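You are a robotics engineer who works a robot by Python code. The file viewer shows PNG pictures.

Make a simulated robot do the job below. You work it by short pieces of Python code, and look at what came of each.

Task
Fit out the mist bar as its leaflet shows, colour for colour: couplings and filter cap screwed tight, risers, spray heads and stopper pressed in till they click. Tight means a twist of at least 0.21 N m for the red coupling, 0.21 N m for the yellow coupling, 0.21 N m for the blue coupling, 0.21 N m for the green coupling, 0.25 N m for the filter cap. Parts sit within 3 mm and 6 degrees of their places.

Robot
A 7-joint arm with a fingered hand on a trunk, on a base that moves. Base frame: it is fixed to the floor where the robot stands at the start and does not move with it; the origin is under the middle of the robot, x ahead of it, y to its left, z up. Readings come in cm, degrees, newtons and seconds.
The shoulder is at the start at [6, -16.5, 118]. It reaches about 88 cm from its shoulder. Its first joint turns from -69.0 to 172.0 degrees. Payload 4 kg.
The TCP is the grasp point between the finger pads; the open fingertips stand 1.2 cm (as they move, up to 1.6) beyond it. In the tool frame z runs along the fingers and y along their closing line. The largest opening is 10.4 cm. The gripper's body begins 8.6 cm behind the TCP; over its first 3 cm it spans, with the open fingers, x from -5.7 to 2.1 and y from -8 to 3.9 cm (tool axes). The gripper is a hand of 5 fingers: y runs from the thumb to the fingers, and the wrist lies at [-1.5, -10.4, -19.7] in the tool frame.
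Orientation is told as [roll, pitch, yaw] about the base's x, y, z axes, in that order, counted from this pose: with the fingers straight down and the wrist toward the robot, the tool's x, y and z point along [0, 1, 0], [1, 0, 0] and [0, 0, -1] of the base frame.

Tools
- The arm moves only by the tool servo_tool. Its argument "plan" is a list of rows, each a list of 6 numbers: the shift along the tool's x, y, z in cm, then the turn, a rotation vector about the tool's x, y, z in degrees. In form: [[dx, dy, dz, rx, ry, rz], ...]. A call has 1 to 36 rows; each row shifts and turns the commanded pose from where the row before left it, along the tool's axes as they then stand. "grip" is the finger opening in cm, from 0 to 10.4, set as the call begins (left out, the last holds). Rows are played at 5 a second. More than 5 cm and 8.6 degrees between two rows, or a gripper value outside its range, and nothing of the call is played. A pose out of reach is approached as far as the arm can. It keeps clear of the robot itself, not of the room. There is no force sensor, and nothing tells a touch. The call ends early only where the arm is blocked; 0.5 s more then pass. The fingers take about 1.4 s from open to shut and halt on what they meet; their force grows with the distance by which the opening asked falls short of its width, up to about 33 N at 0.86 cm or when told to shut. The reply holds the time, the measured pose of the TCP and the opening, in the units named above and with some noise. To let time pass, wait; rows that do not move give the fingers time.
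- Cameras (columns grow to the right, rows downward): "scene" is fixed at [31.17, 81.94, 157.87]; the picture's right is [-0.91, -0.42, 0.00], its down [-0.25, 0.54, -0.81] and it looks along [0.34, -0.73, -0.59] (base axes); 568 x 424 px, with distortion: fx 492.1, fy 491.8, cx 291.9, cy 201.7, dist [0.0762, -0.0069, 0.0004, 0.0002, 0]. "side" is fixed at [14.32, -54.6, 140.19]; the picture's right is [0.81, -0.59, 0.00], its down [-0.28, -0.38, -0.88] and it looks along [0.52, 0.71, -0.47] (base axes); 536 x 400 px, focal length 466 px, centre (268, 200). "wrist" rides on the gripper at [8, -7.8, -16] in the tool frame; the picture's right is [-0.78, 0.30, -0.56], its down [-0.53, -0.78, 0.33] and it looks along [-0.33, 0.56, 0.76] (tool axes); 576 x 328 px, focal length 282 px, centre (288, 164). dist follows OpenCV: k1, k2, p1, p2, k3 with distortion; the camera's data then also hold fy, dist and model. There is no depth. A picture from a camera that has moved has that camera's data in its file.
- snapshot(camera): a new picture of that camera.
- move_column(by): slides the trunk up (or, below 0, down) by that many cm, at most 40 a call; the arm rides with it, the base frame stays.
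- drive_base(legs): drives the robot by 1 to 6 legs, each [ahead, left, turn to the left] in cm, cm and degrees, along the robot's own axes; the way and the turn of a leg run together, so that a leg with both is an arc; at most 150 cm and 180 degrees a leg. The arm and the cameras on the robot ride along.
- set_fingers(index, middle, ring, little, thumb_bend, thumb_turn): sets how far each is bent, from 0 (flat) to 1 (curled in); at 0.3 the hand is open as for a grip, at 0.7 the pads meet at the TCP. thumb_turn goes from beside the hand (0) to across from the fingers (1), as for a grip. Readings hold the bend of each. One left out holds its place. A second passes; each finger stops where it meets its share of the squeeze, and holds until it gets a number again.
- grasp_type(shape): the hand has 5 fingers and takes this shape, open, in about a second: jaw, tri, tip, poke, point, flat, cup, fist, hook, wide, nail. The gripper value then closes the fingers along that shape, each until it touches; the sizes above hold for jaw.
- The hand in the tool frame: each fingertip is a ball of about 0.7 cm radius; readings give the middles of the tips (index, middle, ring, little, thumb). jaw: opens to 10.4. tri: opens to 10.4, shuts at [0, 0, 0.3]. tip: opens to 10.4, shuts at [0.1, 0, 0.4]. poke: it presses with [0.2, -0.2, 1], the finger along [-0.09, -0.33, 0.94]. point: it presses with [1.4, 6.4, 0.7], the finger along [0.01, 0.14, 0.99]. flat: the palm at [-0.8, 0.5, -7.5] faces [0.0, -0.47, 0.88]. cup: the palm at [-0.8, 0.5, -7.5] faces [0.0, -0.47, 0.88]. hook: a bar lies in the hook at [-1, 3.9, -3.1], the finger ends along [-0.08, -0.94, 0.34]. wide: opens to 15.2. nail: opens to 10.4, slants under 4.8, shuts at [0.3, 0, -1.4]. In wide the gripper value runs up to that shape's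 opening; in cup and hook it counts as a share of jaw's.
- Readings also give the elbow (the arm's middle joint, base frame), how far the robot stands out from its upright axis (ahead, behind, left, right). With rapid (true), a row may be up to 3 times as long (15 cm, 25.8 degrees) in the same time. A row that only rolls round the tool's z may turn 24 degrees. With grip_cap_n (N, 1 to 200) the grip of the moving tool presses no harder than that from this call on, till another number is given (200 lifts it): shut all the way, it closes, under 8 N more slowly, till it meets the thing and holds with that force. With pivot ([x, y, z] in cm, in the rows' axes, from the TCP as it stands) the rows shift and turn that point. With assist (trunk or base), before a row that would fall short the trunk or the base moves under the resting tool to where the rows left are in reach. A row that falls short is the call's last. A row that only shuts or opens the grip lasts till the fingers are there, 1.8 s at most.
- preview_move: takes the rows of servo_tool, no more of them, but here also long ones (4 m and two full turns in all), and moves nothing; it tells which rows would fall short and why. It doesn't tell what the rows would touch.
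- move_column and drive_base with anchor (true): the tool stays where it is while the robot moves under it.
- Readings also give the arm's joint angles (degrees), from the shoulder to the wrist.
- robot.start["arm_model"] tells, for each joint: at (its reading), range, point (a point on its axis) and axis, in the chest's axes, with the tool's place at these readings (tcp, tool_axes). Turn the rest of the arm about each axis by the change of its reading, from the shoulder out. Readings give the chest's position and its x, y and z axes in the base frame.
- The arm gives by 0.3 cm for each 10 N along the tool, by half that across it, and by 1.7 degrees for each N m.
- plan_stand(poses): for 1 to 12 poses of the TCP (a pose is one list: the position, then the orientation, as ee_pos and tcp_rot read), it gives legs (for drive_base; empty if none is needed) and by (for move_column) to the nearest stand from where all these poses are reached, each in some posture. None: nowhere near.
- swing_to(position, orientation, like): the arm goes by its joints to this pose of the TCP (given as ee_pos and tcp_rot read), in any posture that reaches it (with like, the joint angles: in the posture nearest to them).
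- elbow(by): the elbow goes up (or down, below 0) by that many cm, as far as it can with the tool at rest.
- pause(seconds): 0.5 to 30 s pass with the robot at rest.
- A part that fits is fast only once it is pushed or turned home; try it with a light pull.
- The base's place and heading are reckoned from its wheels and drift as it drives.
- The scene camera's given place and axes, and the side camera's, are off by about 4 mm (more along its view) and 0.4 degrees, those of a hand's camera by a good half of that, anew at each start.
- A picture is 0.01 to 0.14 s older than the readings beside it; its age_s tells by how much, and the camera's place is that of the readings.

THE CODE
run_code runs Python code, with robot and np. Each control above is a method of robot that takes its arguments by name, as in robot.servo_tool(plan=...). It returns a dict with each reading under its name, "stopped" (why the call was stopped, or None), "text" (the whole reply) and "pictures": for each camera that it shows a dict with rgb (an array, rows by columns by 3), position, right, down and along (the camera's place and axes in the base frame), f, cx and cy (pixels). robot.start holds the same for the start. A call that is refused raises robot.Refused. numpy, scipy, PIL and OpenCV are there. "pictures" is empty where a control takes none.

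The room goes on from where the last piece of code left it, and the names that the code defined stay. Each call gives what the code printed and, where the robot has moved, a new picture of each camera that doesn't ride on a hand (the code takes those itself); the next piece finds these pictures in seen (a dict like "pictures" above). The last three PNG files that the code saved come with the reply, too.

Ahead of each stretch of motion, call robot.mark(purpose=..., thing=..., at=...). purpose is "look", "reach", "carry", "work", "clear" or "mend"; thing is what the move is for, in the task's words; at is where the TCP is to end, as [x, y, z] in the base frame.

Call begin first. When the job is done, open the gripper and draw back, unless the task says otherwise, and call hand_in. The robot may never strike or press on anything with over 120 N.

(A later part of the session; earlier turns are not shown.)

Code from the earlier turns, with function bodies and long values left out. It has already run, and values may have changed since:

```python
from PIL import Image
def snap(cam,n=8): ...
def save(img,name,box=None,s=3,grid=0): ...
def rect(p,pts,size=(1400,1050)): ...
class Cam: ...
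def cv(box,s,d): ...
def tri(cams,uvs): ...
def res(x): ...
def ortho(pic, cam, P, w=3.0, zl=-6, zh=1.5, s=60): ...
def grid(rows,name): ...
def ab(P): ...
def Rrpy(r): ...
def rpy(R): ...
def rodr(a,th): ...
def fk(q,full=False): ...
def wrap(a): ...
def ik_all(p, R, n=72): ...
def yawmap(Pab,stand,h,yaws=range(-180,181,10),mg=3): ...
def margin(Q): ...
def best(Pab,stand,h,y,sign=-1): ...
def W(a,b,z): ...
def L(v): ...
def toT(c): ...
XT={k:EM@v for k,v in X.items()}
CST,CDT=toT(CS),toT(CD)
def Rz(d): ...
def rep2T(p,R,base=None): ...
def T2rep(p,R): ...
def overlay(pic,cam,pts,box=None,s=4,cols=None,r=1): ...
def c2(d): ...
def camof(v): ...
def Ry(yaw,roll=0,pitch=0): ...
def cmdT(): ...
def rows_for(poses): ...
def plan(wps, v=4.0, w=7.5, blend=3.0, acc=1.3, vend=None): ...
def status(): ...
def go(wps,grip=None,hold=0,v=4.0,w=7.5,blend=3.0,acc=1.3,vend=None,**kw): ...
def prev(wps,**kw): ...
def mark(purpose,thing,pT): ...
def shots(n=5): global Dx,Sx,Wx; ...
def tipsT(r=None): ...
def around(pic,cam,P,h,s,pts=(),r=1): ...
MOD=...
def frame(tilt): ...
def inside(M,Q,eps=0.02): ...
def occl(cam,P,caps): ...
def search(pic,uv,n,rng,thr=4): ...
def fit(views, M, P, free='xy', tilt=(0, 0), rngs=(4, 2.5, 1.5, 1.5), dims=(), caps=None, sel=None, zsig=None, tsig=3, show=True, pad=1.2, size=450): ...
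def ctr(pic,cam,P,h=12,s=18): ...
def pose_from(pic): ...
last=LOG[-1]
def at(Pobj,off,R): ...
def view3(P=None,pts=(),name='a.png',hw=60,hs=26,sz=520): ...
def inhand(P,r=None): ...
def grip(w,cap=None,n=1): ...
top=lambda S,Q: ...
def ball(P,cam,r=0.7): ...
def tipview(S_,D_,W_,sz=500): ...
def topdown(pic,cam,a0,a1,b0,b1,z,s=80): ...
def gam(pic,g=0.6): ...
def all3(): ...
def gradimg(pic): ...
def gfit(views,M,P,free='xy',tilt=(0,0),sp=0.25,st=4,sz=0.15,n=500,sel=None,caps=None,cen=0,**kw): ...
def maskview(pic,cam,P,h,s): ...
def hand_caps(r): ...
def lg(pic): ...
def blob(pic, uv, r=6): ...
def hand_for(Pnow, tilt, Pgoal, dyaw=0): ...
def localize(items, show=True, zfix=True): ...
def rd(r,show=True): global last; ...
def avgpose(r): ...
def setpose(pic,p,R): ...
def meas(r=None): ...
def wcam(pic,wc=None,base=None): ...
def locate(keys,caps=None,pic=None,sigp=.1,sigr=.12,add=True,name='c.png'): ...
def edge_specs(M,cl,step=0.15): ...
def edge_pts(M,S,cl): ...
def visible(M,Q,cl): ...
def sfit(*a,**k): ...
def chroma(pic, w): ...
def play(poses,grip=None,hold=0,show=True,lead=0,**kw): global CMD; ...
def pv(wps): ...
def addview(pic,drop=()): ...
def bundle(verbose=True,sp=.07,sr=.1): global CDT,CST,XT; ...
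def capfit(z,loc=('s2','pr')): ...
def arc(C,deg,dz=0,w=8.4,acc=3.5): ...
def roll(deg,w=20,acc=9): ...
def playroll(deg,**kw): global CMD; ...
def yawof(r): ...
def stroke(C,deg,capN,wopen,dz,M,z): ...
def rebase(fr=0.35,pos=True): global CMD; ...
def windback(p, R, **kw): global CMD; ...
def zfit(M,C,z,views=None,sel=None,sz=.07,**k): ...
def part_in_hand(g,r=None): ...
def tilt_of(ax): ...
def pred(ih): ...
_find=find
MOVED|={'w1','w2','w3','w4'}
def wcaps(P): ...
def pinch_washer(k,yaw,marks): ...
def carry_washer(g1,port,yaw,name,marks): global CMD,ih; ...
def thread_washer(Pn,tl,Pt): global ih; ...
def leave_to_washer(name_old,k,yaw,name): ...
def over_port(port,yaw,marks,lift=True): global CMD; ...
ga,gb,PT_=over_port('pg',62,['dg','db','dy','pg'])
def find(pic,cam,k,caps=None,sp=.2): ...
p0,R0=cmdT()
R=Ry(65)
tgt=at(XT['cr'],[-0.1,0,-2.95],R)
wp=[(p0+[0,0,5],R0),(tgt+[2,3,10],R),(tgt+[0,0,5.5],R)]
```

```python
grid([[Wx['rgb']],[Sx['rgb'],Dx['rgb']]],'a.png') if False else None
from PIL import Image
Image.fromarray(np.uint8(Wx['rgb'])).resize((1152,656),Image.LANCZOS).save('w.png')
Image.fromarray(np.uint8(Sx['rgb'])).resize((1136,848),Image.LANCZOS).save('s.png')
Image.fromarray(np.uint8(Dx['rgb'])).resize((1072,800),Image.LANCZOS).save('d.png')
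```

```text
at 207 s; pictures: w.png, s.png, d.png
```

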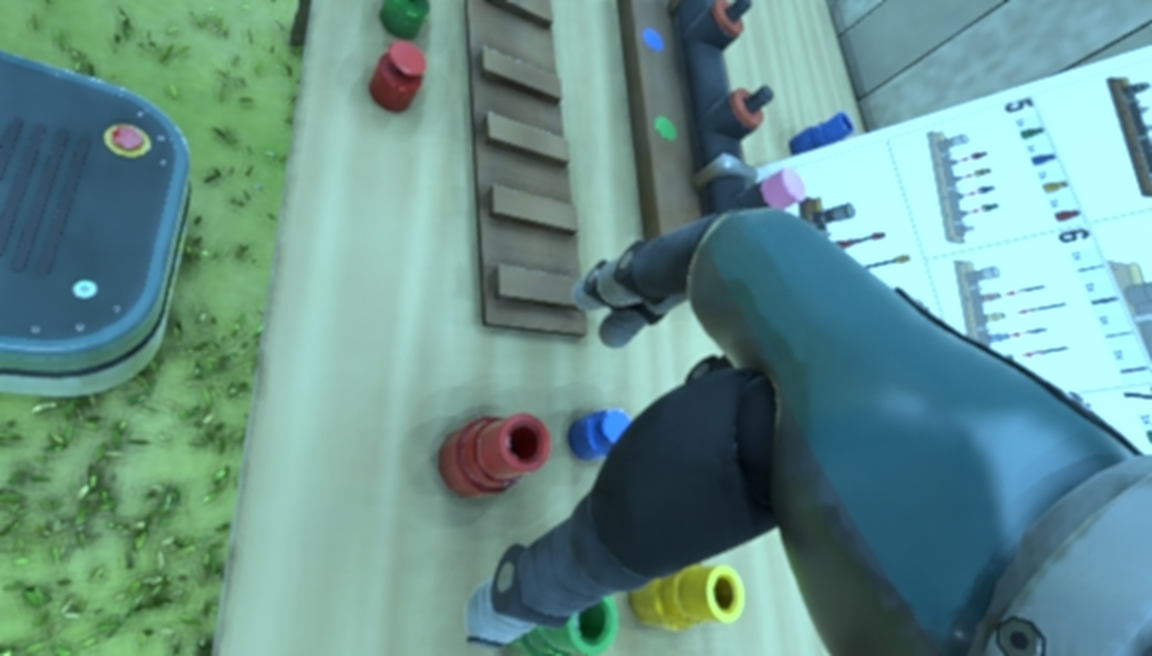

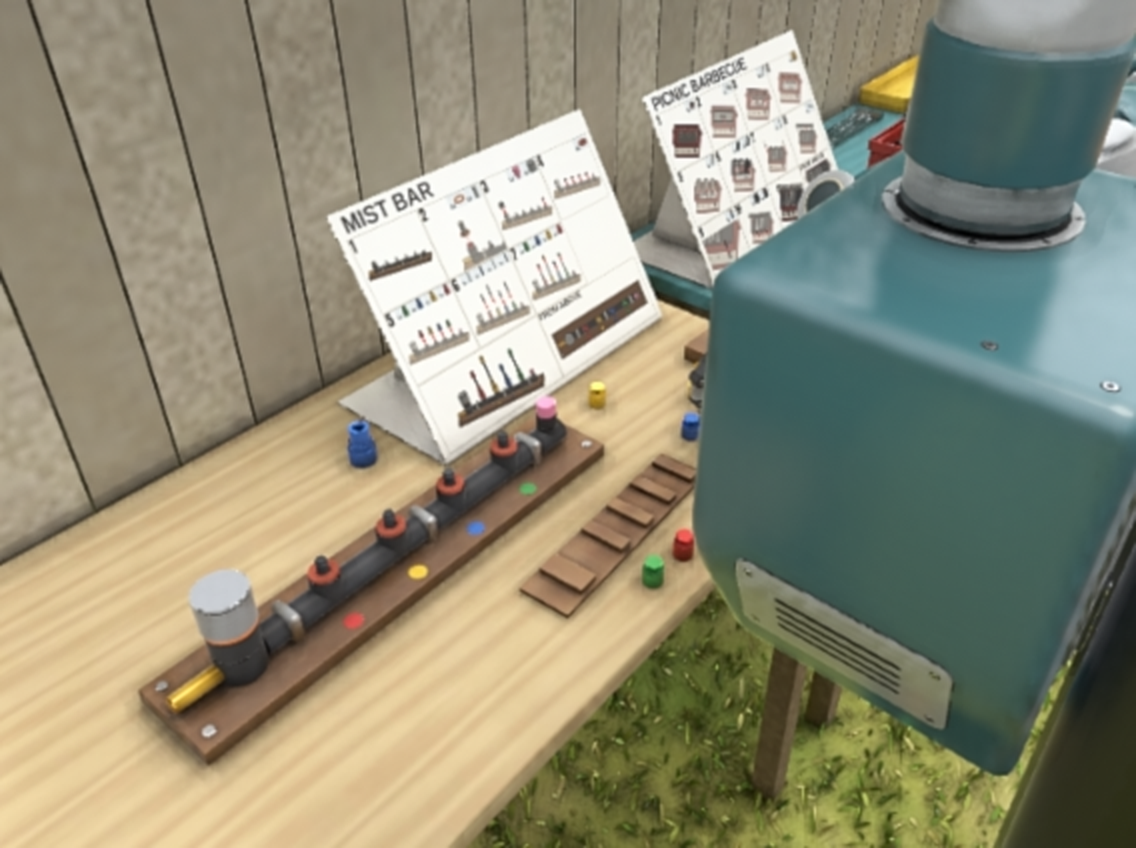

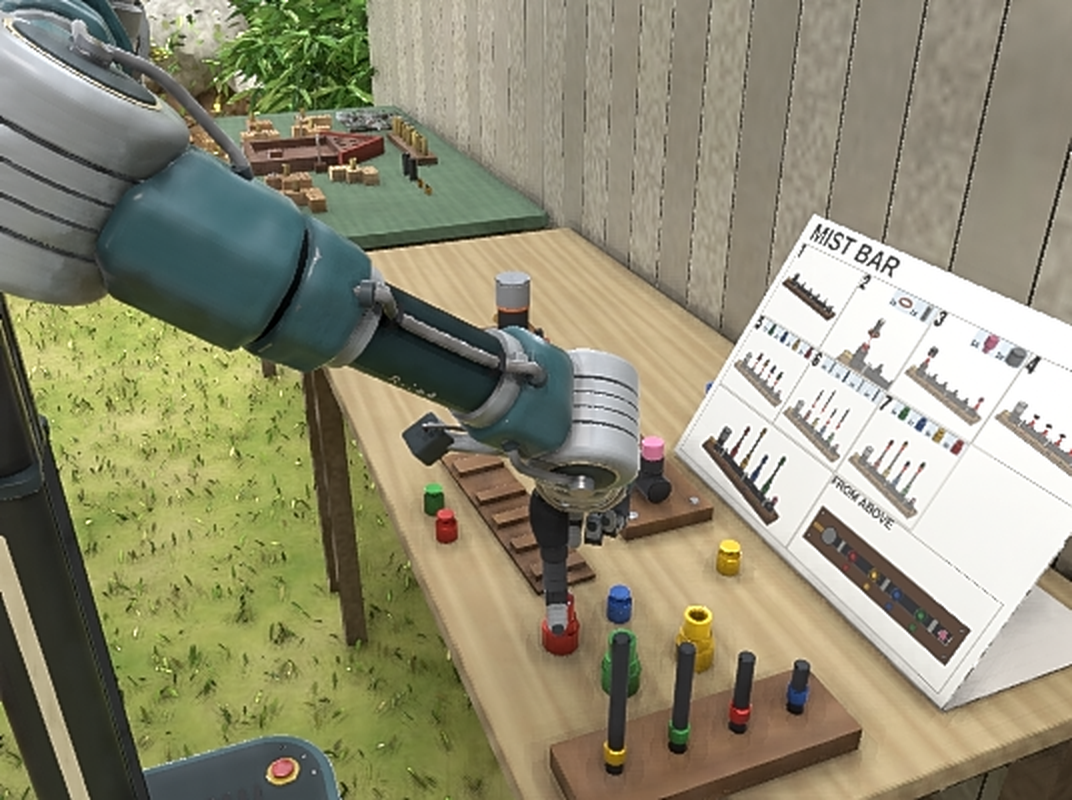

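```python
locate(['cr','cy','hr','dg','db','cb'])
g=gfit(all3()[:1],MOD['coup'],XT['cr'],'xy'); print(XT['cr'])
print(tipsT())
```

```text
located [52.039  6.31  92.548] [ 0.073  0.123 65.014] shift [-0.003 -0.027 -0.011  0.048 -0.112  0.08 ] res {'cr': 0.31, 'cy': 0.19, 'hr': 0.14, 'dg': 0.15, 'db': 0.16, 'cb': 0.35}
  minus cmd [-0.048 -0.069  0.002] [-0.081  0.119  0.014]
fit [52.143  6.348 89.996] tilt [0. 0.] dims [] n [434] mad 0.27
[52.177  6.336 89.996]
[[53.696 11.88  92.207]
 [55.071 10.688 92.105]
 [54.069  4.637 98.006]
 [54.984  4.113 98.725]
 [49.581  0.967 92.3  ]]
at 207 s; pictures: c.png
```

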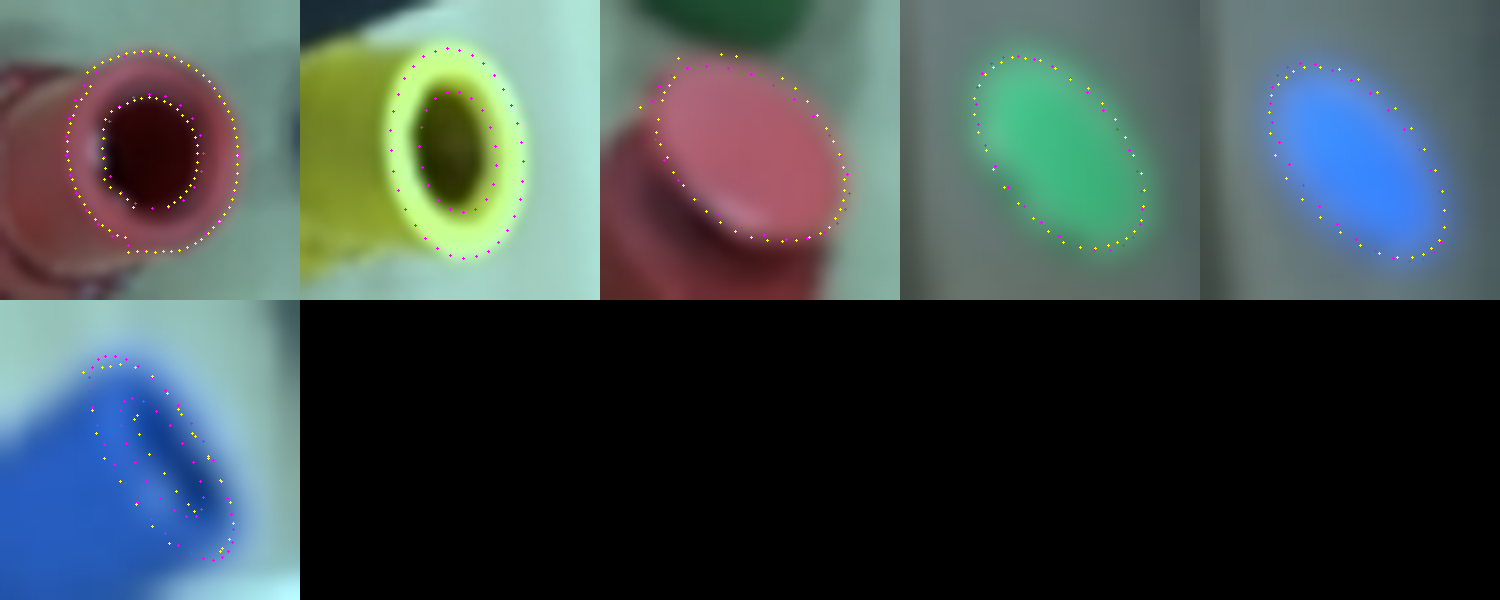

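```python
rebase()
Pc=np.array([52.16,6.34,90.0])
pg_=at(Pc,[-0.1,-0.05,-2.95],Ry(65)); mark('reach','red coupling',pg_)
go([(pg_,Ry(65))],grip=4.0,v=1.6,acc=0.7)
grip(0,10)
shots(5)
g=gfit(all3()[::2],MOD['coup'],Pc,'xyt',st=2); print(part_in_hand(g))
grid([g['ims']],'a.png')
view3(name='b.png')
```

```text
t 208.5 T [52.002  6.434 86.984] [ 0.173  0.133 64.895] err [-0.088  0.007 -0.066] [-0.048  0.213 -0.105] w 3.95 stop None 
 q [63.0, 85.2, -107.0, 90.6, 141.1, -38.3, -100.0] chest z 132.02 tips [[0.93, 2.68, 0.35], [-0.89, 2.63, 0.37], [-0.08, -2.84, 0.35]]
t 209.6 T [52.003  6.347 86.977] [ 0.103  0.137 64.893] err [-0.087 -0.081 -0.073] [-0.081  0.151 -0.107] w 2.36 stop None 
 q [63.0, 85.2, -107.0, 90.5, 141.1, -38.4, -100.0] chest z 132.02 tips [[0.87, 1.82, 0.44], [-0.91, 1.86, 0.45], [-0.08, -2.07, 0.27]]
fit [52.001  6.161 90.   ] tilt [ 1.463 -1.788] dims [] n [273, 107] mad 0.28
(array([-0.071, -0.176, -3.023]), array([ 0.019, -0.039, -0.999]))
at 210 s; pictures: scene, side, a.png, b.png
```

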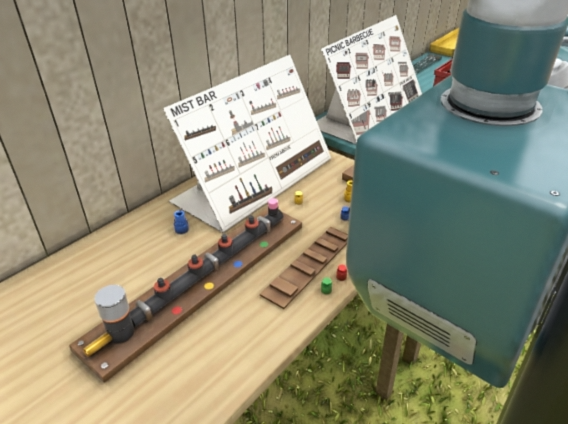

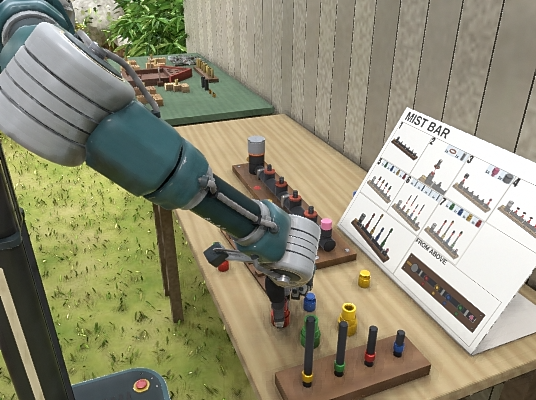

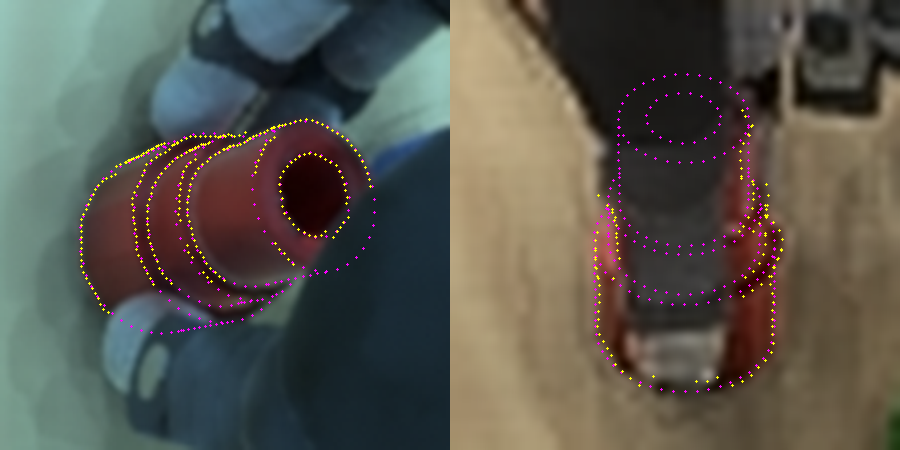

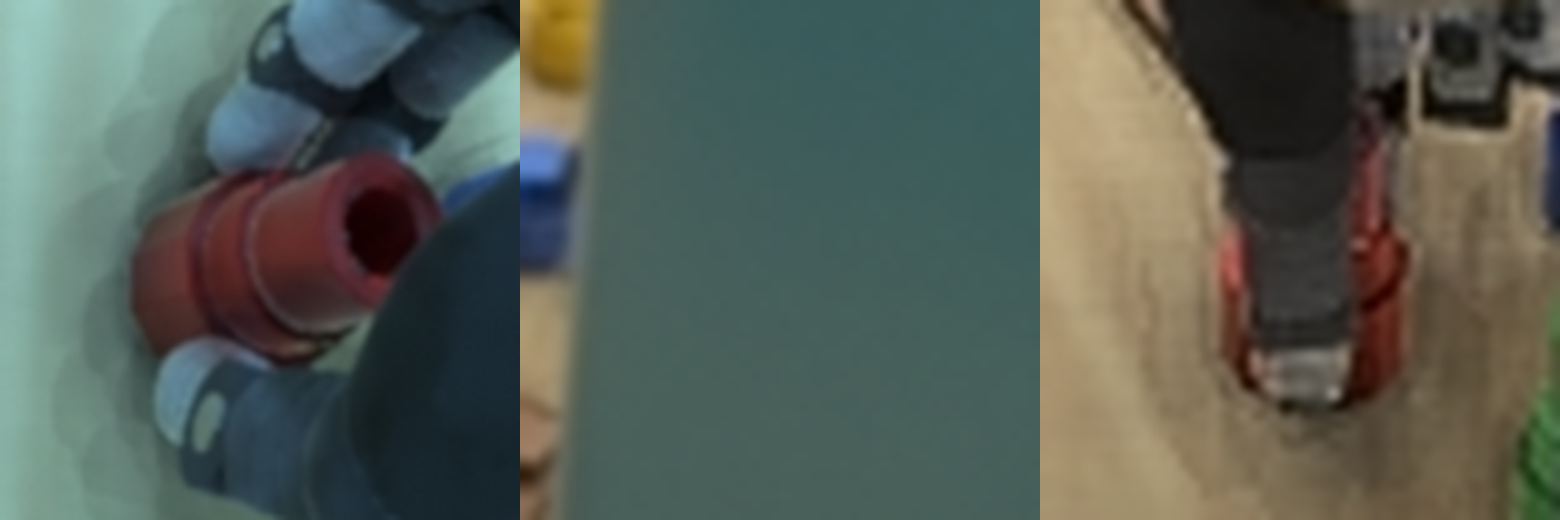

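```python
ih=part_in_hand(g)
for y0 in (140,155,170):
    ph=at([68.62,52.63,98.35],ih[0],Ry(y0))
    pv([(np.array([52.5,7.5,94]),Ry(65)),(ph+[-1,-3,2],Ry(y0-5)),(ph,Ry(y0)),(ph-[0,0,1.8],Ry(y0)),(ph-[0,0,1.8],Ry(y0-100)),(ph-[0,0,1.8],Ry(y0-200))])
print(robot.start['arm_model'])
```

```text
14 every row is in reach

14 every row is in reach

15 every row is in reach

{'at': [129.68, -1.3, -71.22, 114.14, 100.38, -105.87, 117.35], 'range': [[-66.0, 170.0], [-23.0, 147.0], [-147.0, 147.0], [2.0, 144.0], [-164.0, 164.0], [-115.0, 115.0], [-172.0, 172.0]], 'point': [[5.79, -9.44, 0.01], [5.79, -16.44, 0.01], [13.63, -16.21, 6.53], [31.47, -13.77, 22.23], [27.39, -4.2, 23.08], [16.14, 14.39, 22.02], [19.46, 14.39, 17.63]], 'axis': [[0.0, -1.0, 0.0005], [0.6399, -0.0004, -0.7685], [0.7683, 0.0231, 0.6397], [-0.6002, -0.3215, 0.7324], [-0.5173, 0.8544, -0.0489], [0.7082, 0.4595, 0.536], [0.6036, -0.0003, -0.7973]], 'slides': [False, False, False, False, False, False, False], 'tcp': [26.63, 15.89, 2.32], 'tool_axes': [[0.0002, 1.0, -0.0002], [1.0, -0.0002, 0.0023], [0.0023, -0.0002, -1.0]]}
at 210 s; pictures: scene, side
```

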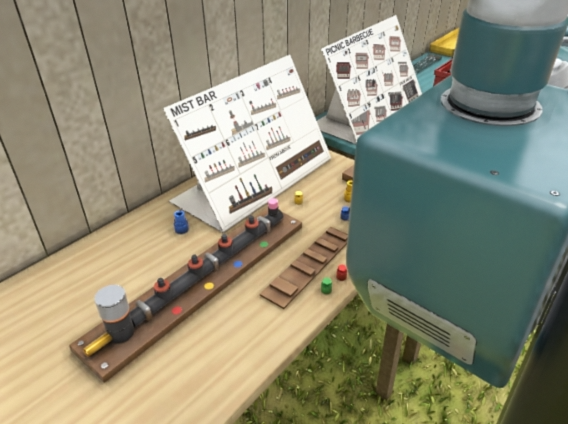

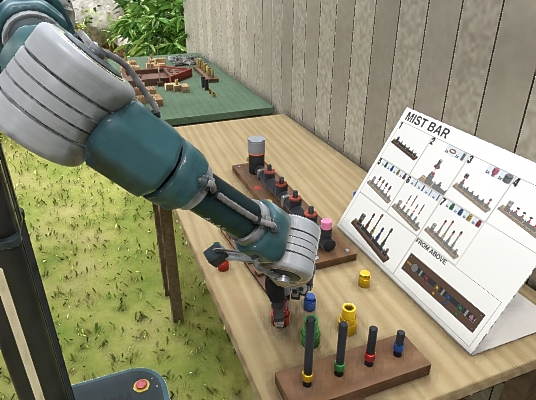

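```python
MOVED.add('cr') if isinstance(MOVED,set) else None
y0=140
ph=at([68.62,52.63,98.35],ih[0],Ry(y0)); mark('carry','red coupling',ph-[0,0,1.5])
p0=cmdT()[0]
go([(p0+[0,0.3,8.5],Ry(66)),(ph+[-0.8,-2.5,2.6],Ry(y0-3)),(ph,Ry(y0))],blend=5,vend=0.8)
shots(6)
Image.fromarray(np.uint8(Wx['rgb'])).resize((1152,656),Image.LANCZOS).save('w.png')
view3(np.array([68.62,52.63,94.5]),name='b.png')
```

```text
t 214.1 T [68.359 52.658 95.266] [  0.14  -0.   139.86] err [-0.08 -0.03 -0.06] [-0.107  0.09  -0.14 ] w 2.35 stop None 
 q [75.0, 9.9, -94.5, 56.1, 118.9, -80.3, -100.2] chest z 132.09 tips [[0.83, 1.7, 0.39], [-0.91, 1.86, 0.45], [-0.08, -2.07, 0.27]]
at 214 s; pictures: scene, side, w.png, b.png
```

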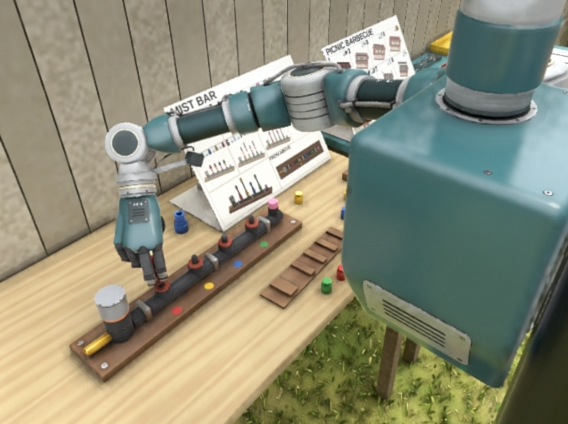

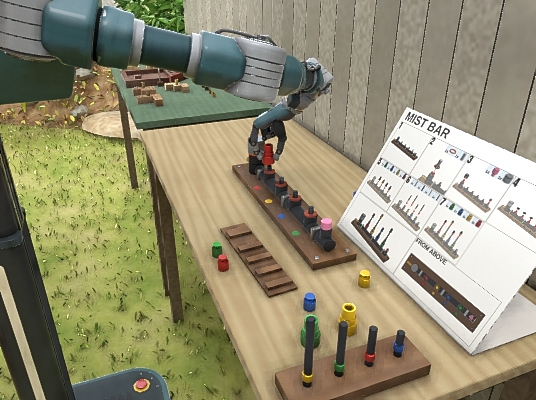

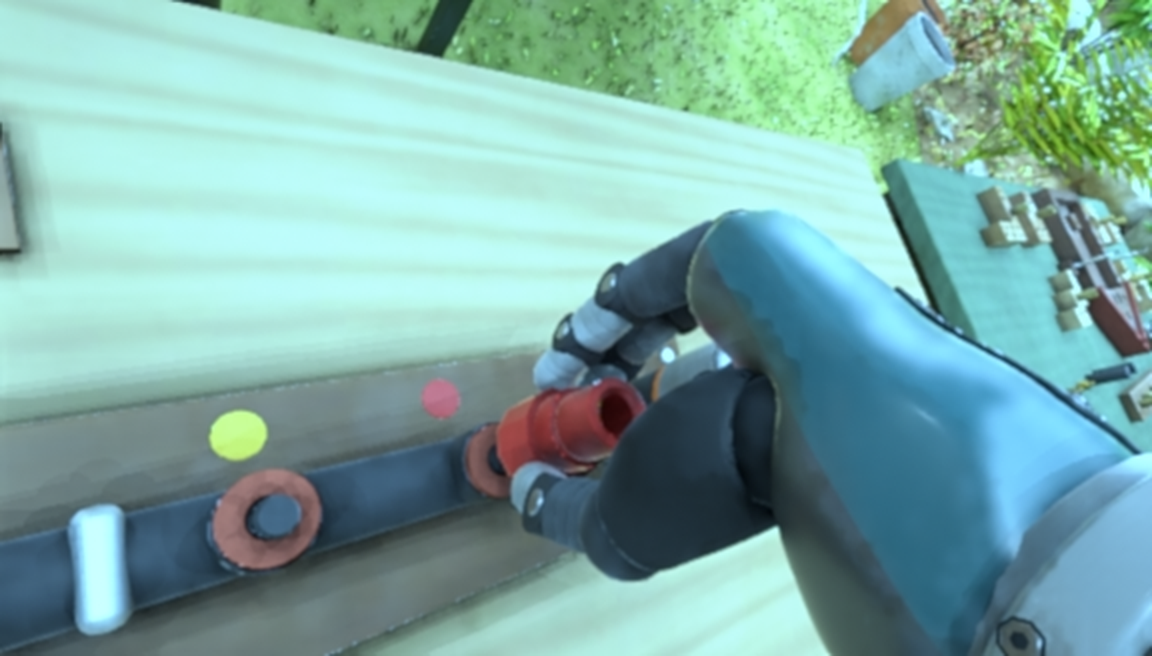

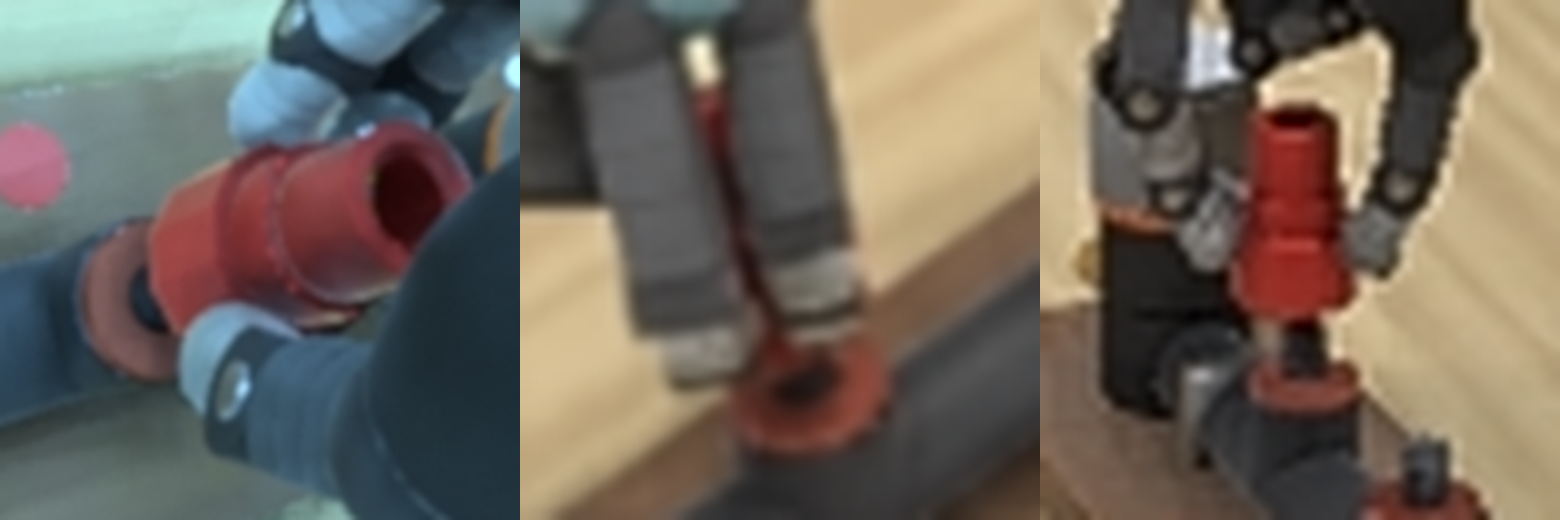

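```python
locate(['dy','dr','py'])
P0,t0=pred(ih); print(P0,t0)
g=gfit([all3()[0],all3()[2]],MOD['coup'],P0,'xyzt',tilt=t0,st=2,sz=.08,cen=-3.3,zsig=.1)
g1=gfit([all3()[0]],MOD['coup'],P0,'xyt',tilt=t0,st=2,cen=-3.3)
gp=gfit([all3()[2]],[(0.51,0,0,-1.37),(1.41,0,-1.37,-1.85)],XT['pr'],'xy',sp=.1)
print('bottom',g['P']+frame(g['tilt'])@[0,0,-4.75],g1['P']+frame(g1['tilt'])@[0,0,-4.75]); print(part_in_hand(g))
grid([g['ims']+gp['ims']],'a.png')
```

```text
located [68.362 52.821 95.336] [  0.184  -0.059 139.91 ] shift [0.004 0.162 0.07  0.004 0.073 0.05 ] res {'dy': 0.21, 'dr': 0.45, 'py': 1.59}
  minus cmd [-0.077  0.132  0.009] [-0.103  0.164 -0.09 ]
[68.552 52.767 98.359] [2.17  1.153]
fit [68.42  52.998 98.223] tilt [-1.18  -1.997] dims [] n [249, 119] mad 0.31
fit [68.424 52.908 98.359] tilt [-0.819 -2.218] dims [] n [251] mad 0.29
fit [68.57  52.556 92.8  ] tilt [0. 0.] dims [] n [63] mad 0.24
bottom [68.586 52.9   93.477] [68.607 52.84  93.613]
(array([-0.164,  0.073, -2.888]), array([ 0.01 ,  0.041, -0.999]))
at 214 s; pictures: c.png, a.png
```

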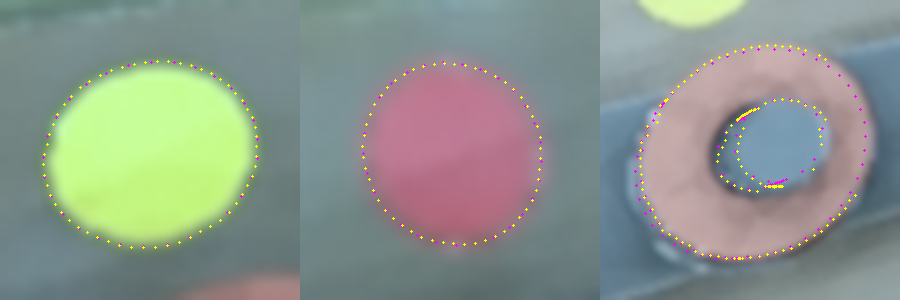

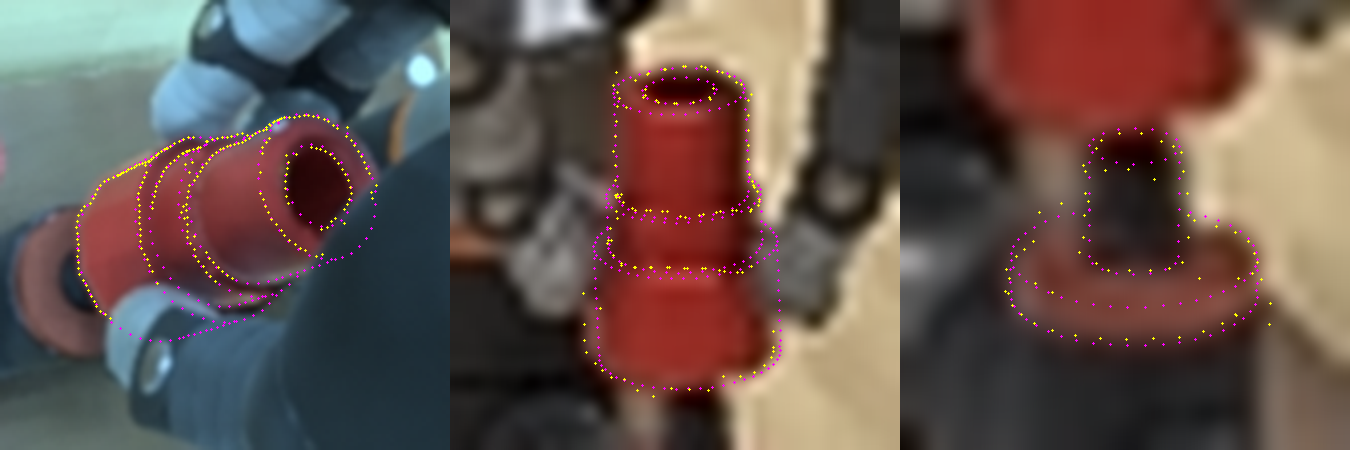

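```python
MOD['port']=[(0.51,0,0,-1.37)]
print(CDT.pos,CDT.R,CST.pos)
locate(['dy','dr','py'])
g=gfit([all3()[0],all3()[2]],MOD['coup'],g['P'],'xyzt',tilt=g['tilt'],st=2,sp=.1,sz=.08,cen=-3.3,zsig=.1)
print('bottom',g['P']+frame(g['tilt'])@[0,0,-4.75]); print(part_in_hand(g))
gw=gfit([all3()[0]],MOD['washer'],[68.62,52.63,91.43],'xy',sp=.1,caps=hand_caps(last)+[(g['P'],g['P']-[0,0,4.2],1.6)])
gd=gfit([all3()[2]],MOD['coup'],g['P'],'xy',tilt=g['tilt'],sp=.1,caps=[],sel=lambda S,Q:(Q[:,2]>-1.9)|(Q[:,2]<-4.0))
grid([g['ims']+gw['ims']+gd['ims']],'a.png')
```

```text
[ 27.955 -49.291 140.316] [[ 0.93  -0.169  0.325]
 [-0.367 -0.432  0.824]
 [ 0.002 -0.886 -0.464]] [  9.031  87.063 157.882]
located [68.356 52.814 95.335] [  0.163  -0.06  139.894] shift [-0.002  0.156  0.069  0.021  0.061  0.035] res {'dy': 0.17, 'dr': 0.41, 'py': 0.65}
  minus cmd [-0.083  0.126  0.008] [-0.086  0.151 -0.105]
fit [68.414 52.991 98.22 ] tilt [-1.149 -2.001] dims [] n [246, 120] mad 0.30
bottom [68.58  52.896 93.474]
(array([-0.165,  0.073, -2.885]), array([ 0.01 ,  0.041, -0.999]))
fit [68.645 52.578 91.43 ] tilt [0. 0.] dims [] n [119] mad 0.30
fit [68.444 53.106 98.22 ] tilt [-1.149 -2.001] dims [] n [95] mad 0.24
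at 214 s; pictures: c.png, a.png
```

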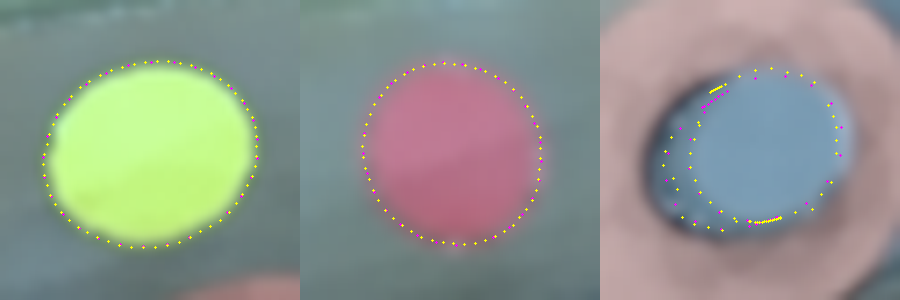

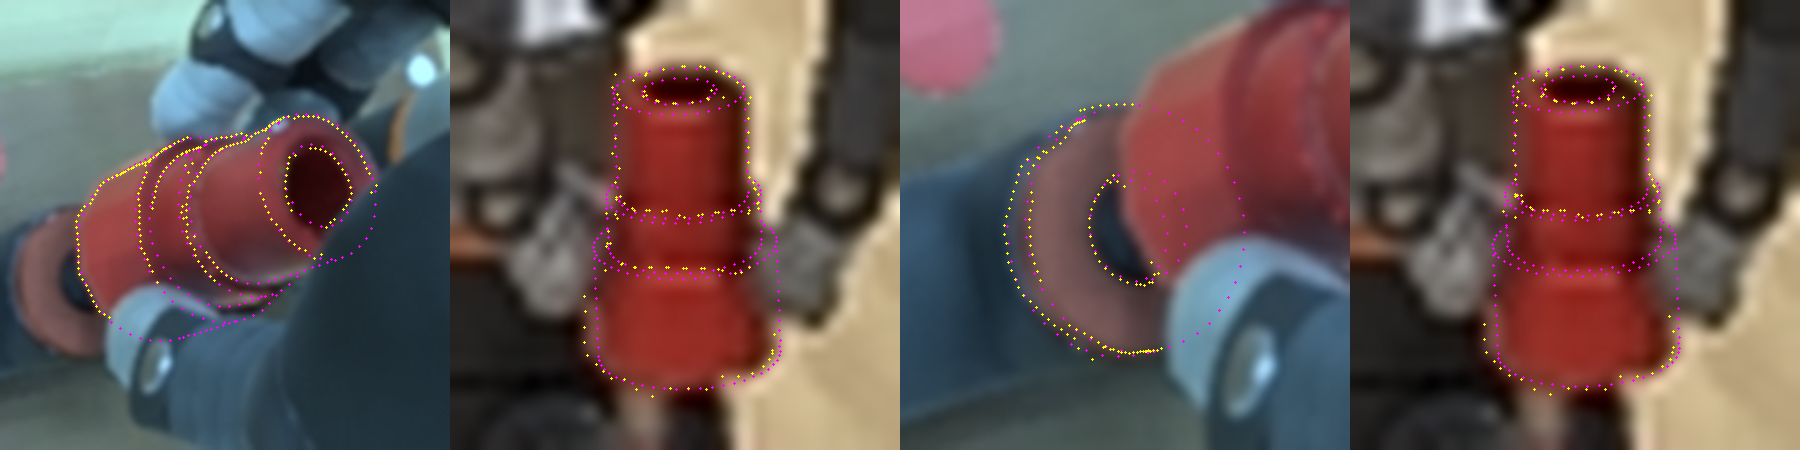

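```python
ih=part_in_hand(g)
C=np.array([68.62,52.62])
rebase()
p1,R1=hand_for(g['P'],g['tilt'],[C[0],C[1],97.9]); p2=p1-[0,0,1.15]
R1c=R1@meas()[1].T@cmdT()[1]
mark('carry','red coupling',p2)
go([(p1,R1c),(p2,R1c)],v=0.45,acc=0.3,blend=0.2)
shots(6)
locate(['dy','dr','py'],name=None)
P0,t0=pred(ih); print(P0,t0)
g=gfit([all3()[0],all3()[2]],MOD['coup'],P0,'xyzt',tilt=t0,st=2,sz=.12,cen=-3.3,zsig=.15)
print('bottom',g['P']+frame(g['tilt'])@[0,0,-4.75]); print(part_in_hand(g))
grid([g['ims']],'a.png'); view3(np.array([68.62,52.63,93.5]),name='b.png')
```

```text
t 216.2 T [68.492 52.352 93.764] [  0.486  -2.313 139.892] err [ 0.031 -0.148 -0.102] [-0.003  0.029 -0.062] w 2.34 stop None 
 q [74.1, 8.7, -96.0, 51.6, 122.0, -81.1, -104.2] chest z 131.96 tips [[0.87, 1.73, 0.42], [-0.99, 1.82, 0.43], [0.14, -2.02, 0.32]]
located [68.494 52.431 93.787] [  0.501  -2.365 139.927] shift [0.002 0.079 0.023 0.022 0.049 0.035] res {'dy': 0.22, 'dr': 0.38, 'py': 0.5}
  minus cmd [ 0.033 -0.07  -0.079] [ 0.019  0.079 -0.027]
[68.652 52.547 96.671] [ 0.078 -0.021]
fit [68.604 52.705 96.615] tilt [-0.566 -0.309] dims [] n [260, 118] mad 0.30
bottom [68.63  52.658 91.865]
(array([-0.256,  0.209, -2.824]), array([ 0.005,  0.052, -0.999]))
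at 216 s; pictures: scene, side, a.png, b.png
```

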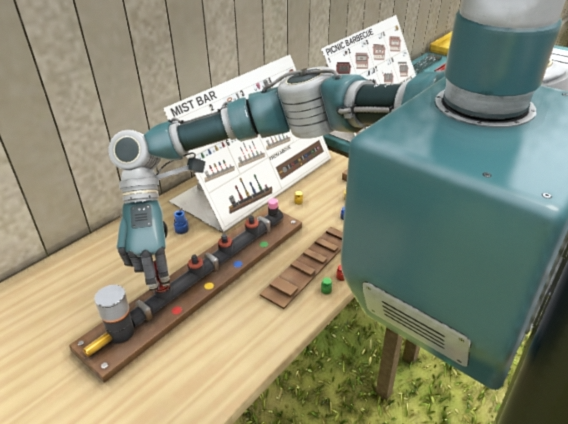

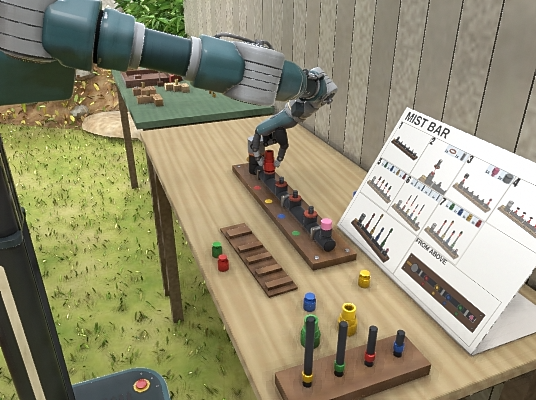

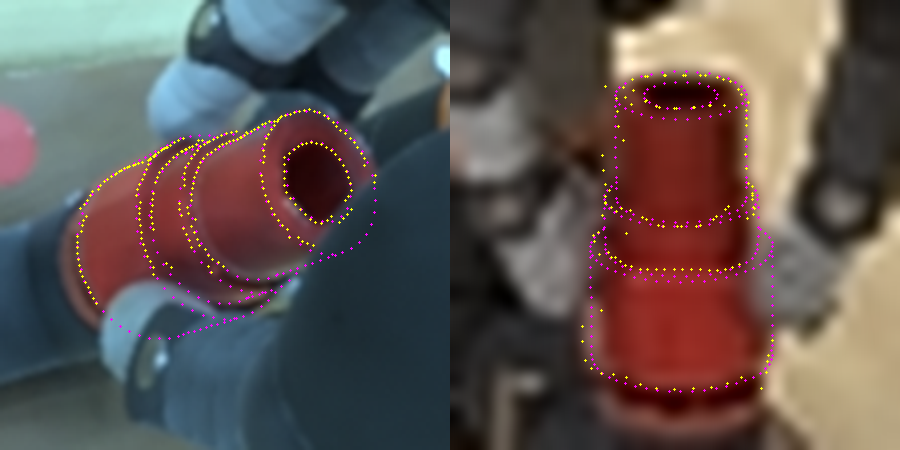

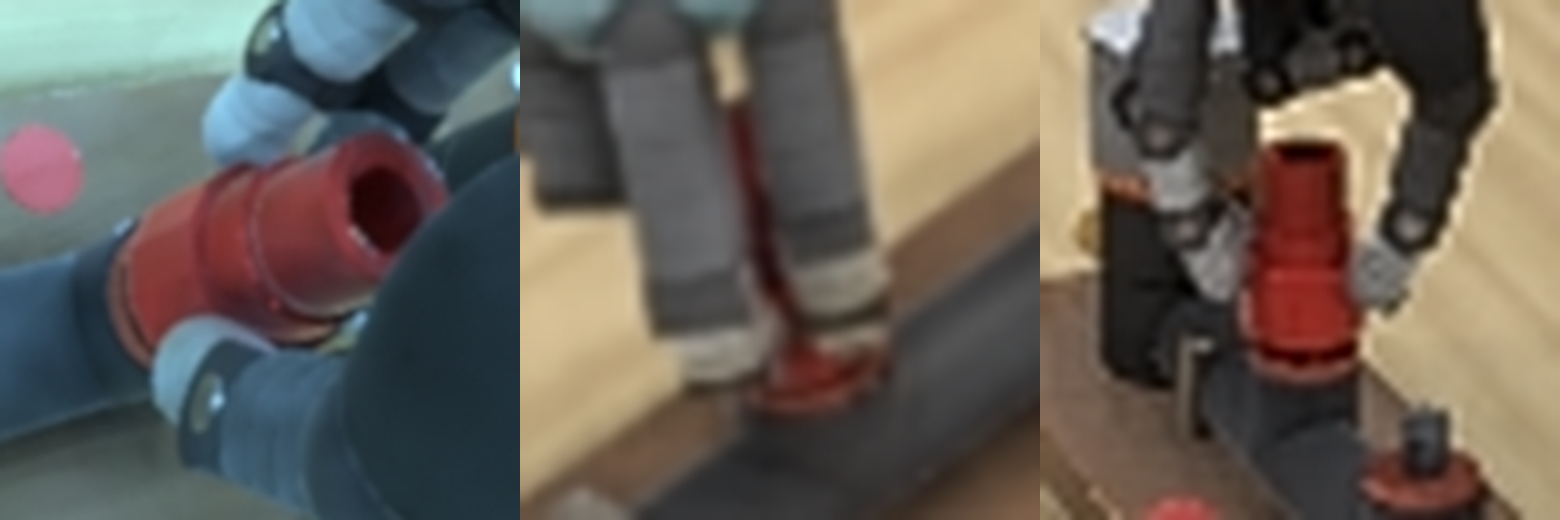

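```python
p,R=cmdT()
go([(p+[0,0.08,-0.45],R)],v=0.3,acc=0.2)
shots(6)
locate(['dy','dr','py'],name=None)
P0,t0=pred(ih); print(P0,t0)
g=gfit([all3()[0],all3()[2]],MOD['coup'],P0,'xyzt',tilt=t0,st=2,sz=.15,cen=-3.3,zsig=.15)
print('bottom',g['P']+frame(g['tilt'])@[0,0,-4.75]); print(part_in_hand(g))
gz=gfit([all3()[0]],MOD['coup'],[68.62,52.63,g['P'][2]],'z',sz=.1)
grid([g['ims']+gz['ims']],'a.png'); view3(np.array([68.62,52.63,93.5]),name='b.png')
```

```text
t 217.2 T [68.576 52.273 93.581] [  0.438  -2.328 139.924] err [ 0.115 -0.307  0.165] [ 0.044  0.01  -0.032] w 2.3 stop None 
 q [73.9, 8.5, -95.8, 51.0, 121.9, -81.2, -104.5] chest z 131.95 tips [[0.94, 1.68, 0.36], [-0.92, 1.91, 0.49], [-0.04, -2.02, 0.26]]
located [68.507 52.441 93.676] [  0.513  -2.358 139.978] shift [-0.069  0.167  0.095 -0.039  0.071  0.057] res {'dy': 0.27, 'dr': 0.38, 'py': 0.99}
  minus cmd [ 0.046 -0.14   0.26 ] [0.005 0.081 0.025]
[68.665 52.557 96.56 ] [ 0.063 -0.018]
fit [68.59  52.718 96.671] tilt [-0.653 -0.997] dims [] n [264, 121] mad 0.34
bottom [68.672 52.663 91.922]
(array([-0.238,  0.238, -2.99 ]), array([ 0.011,  0.062, -0.998]))
fit [68.62  52.63  96.791] tilt [0. 0.] dims [] n [264] mad 0.37
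at 217 s; pictures: scene, side, a.png, b.png
```

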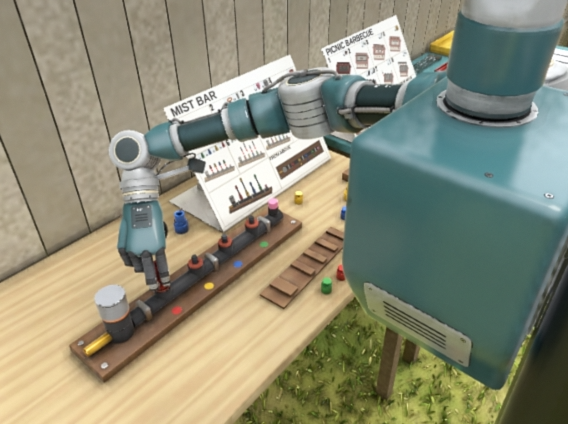

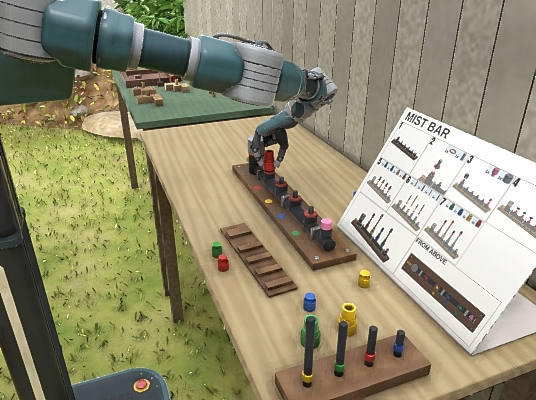

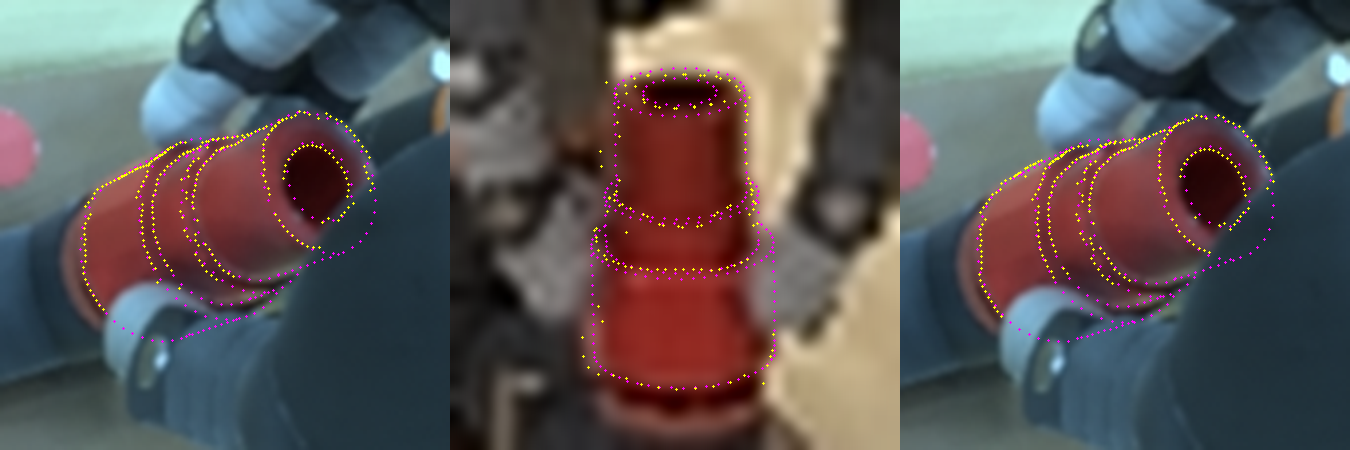

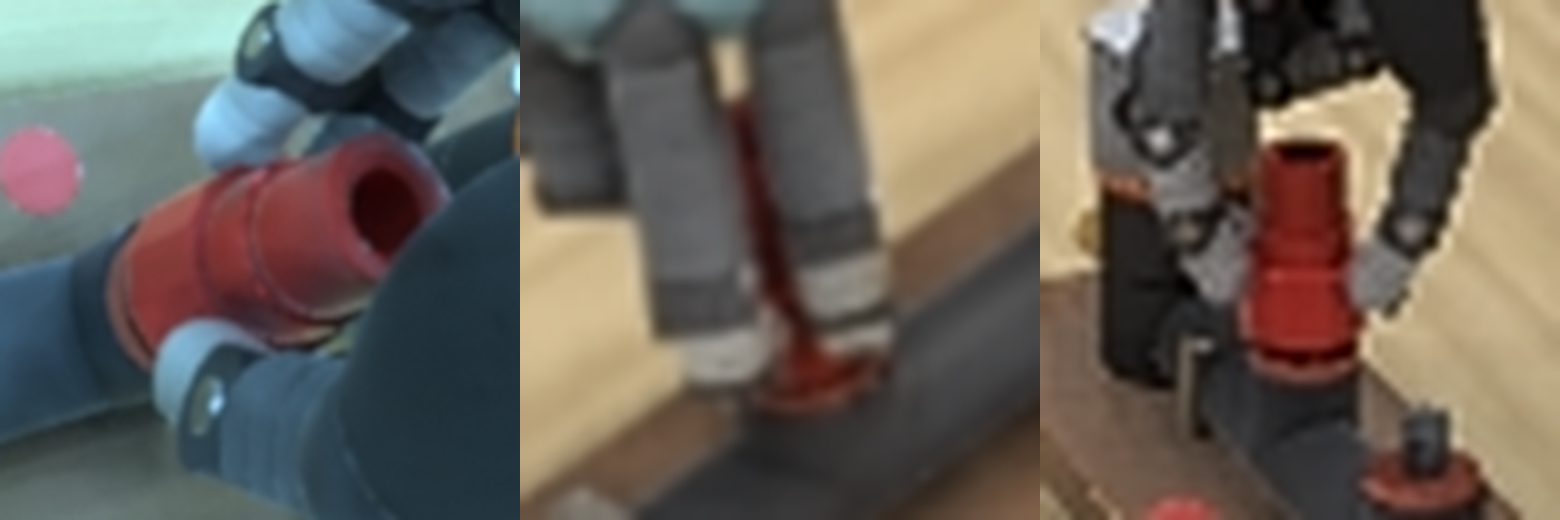

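```python
def cheight(C,z,marks=None,sz=.1):
    if marks: locate(marks,name=None)
    a=gfit(all3()[:1],MOD['coup'],[C[0],C[1],z],'xy',sp=.1,n=200,show=False,size=400)
    b=gfit([all3()[0],all3()[1],all3()[2]],MOD['coup'],[a['P'][0],a['P'][1],z],'xyz',sp=.05,sz=sz,n=300,show=False,size=400)
    c=zfit(MOD['coup'],C,z,sz=sz)
    print('top: all views',b['P'],' fixed cams z %.2f'%c['P'][2]); return b,c
mark('work','red coupling',cmdT()[0])
play(arc(C,-200,0.0),grip=0,grip_cap_n=16); a_=last
shots(5)
Image.fromarray(np.uint8(Wx['rgb'])).resize((1152,656),Image.LANCZOS).save('w.png')
b,c=cheight(C,96.5)
grid([b['ims']],'a.png'); view3(np.array([68.62,52.63,93.5]),name='b.png')
```

```text
t 222.8 T [68.976 52.658 93.463] [  0.601  -2.285 -59.841] err [0.193 0.056 0.047] [ 0.075 -0.114  0.209] w 2.21 stop None 
 q [60.3, 1.0, -85.0, 77.1, 30.3, -114.1, 129.4] chest z 131.99 tips [[0.87, 1.49, 0.33], [-0.83, 1.77, 0.41], [-0.07, -2.04, 0.35]]
top: all views [68.686 52.617 96.487]  fixed cams z 96.58
at 223 s; pictures: scene, side, w.png, a.png, b.png
```

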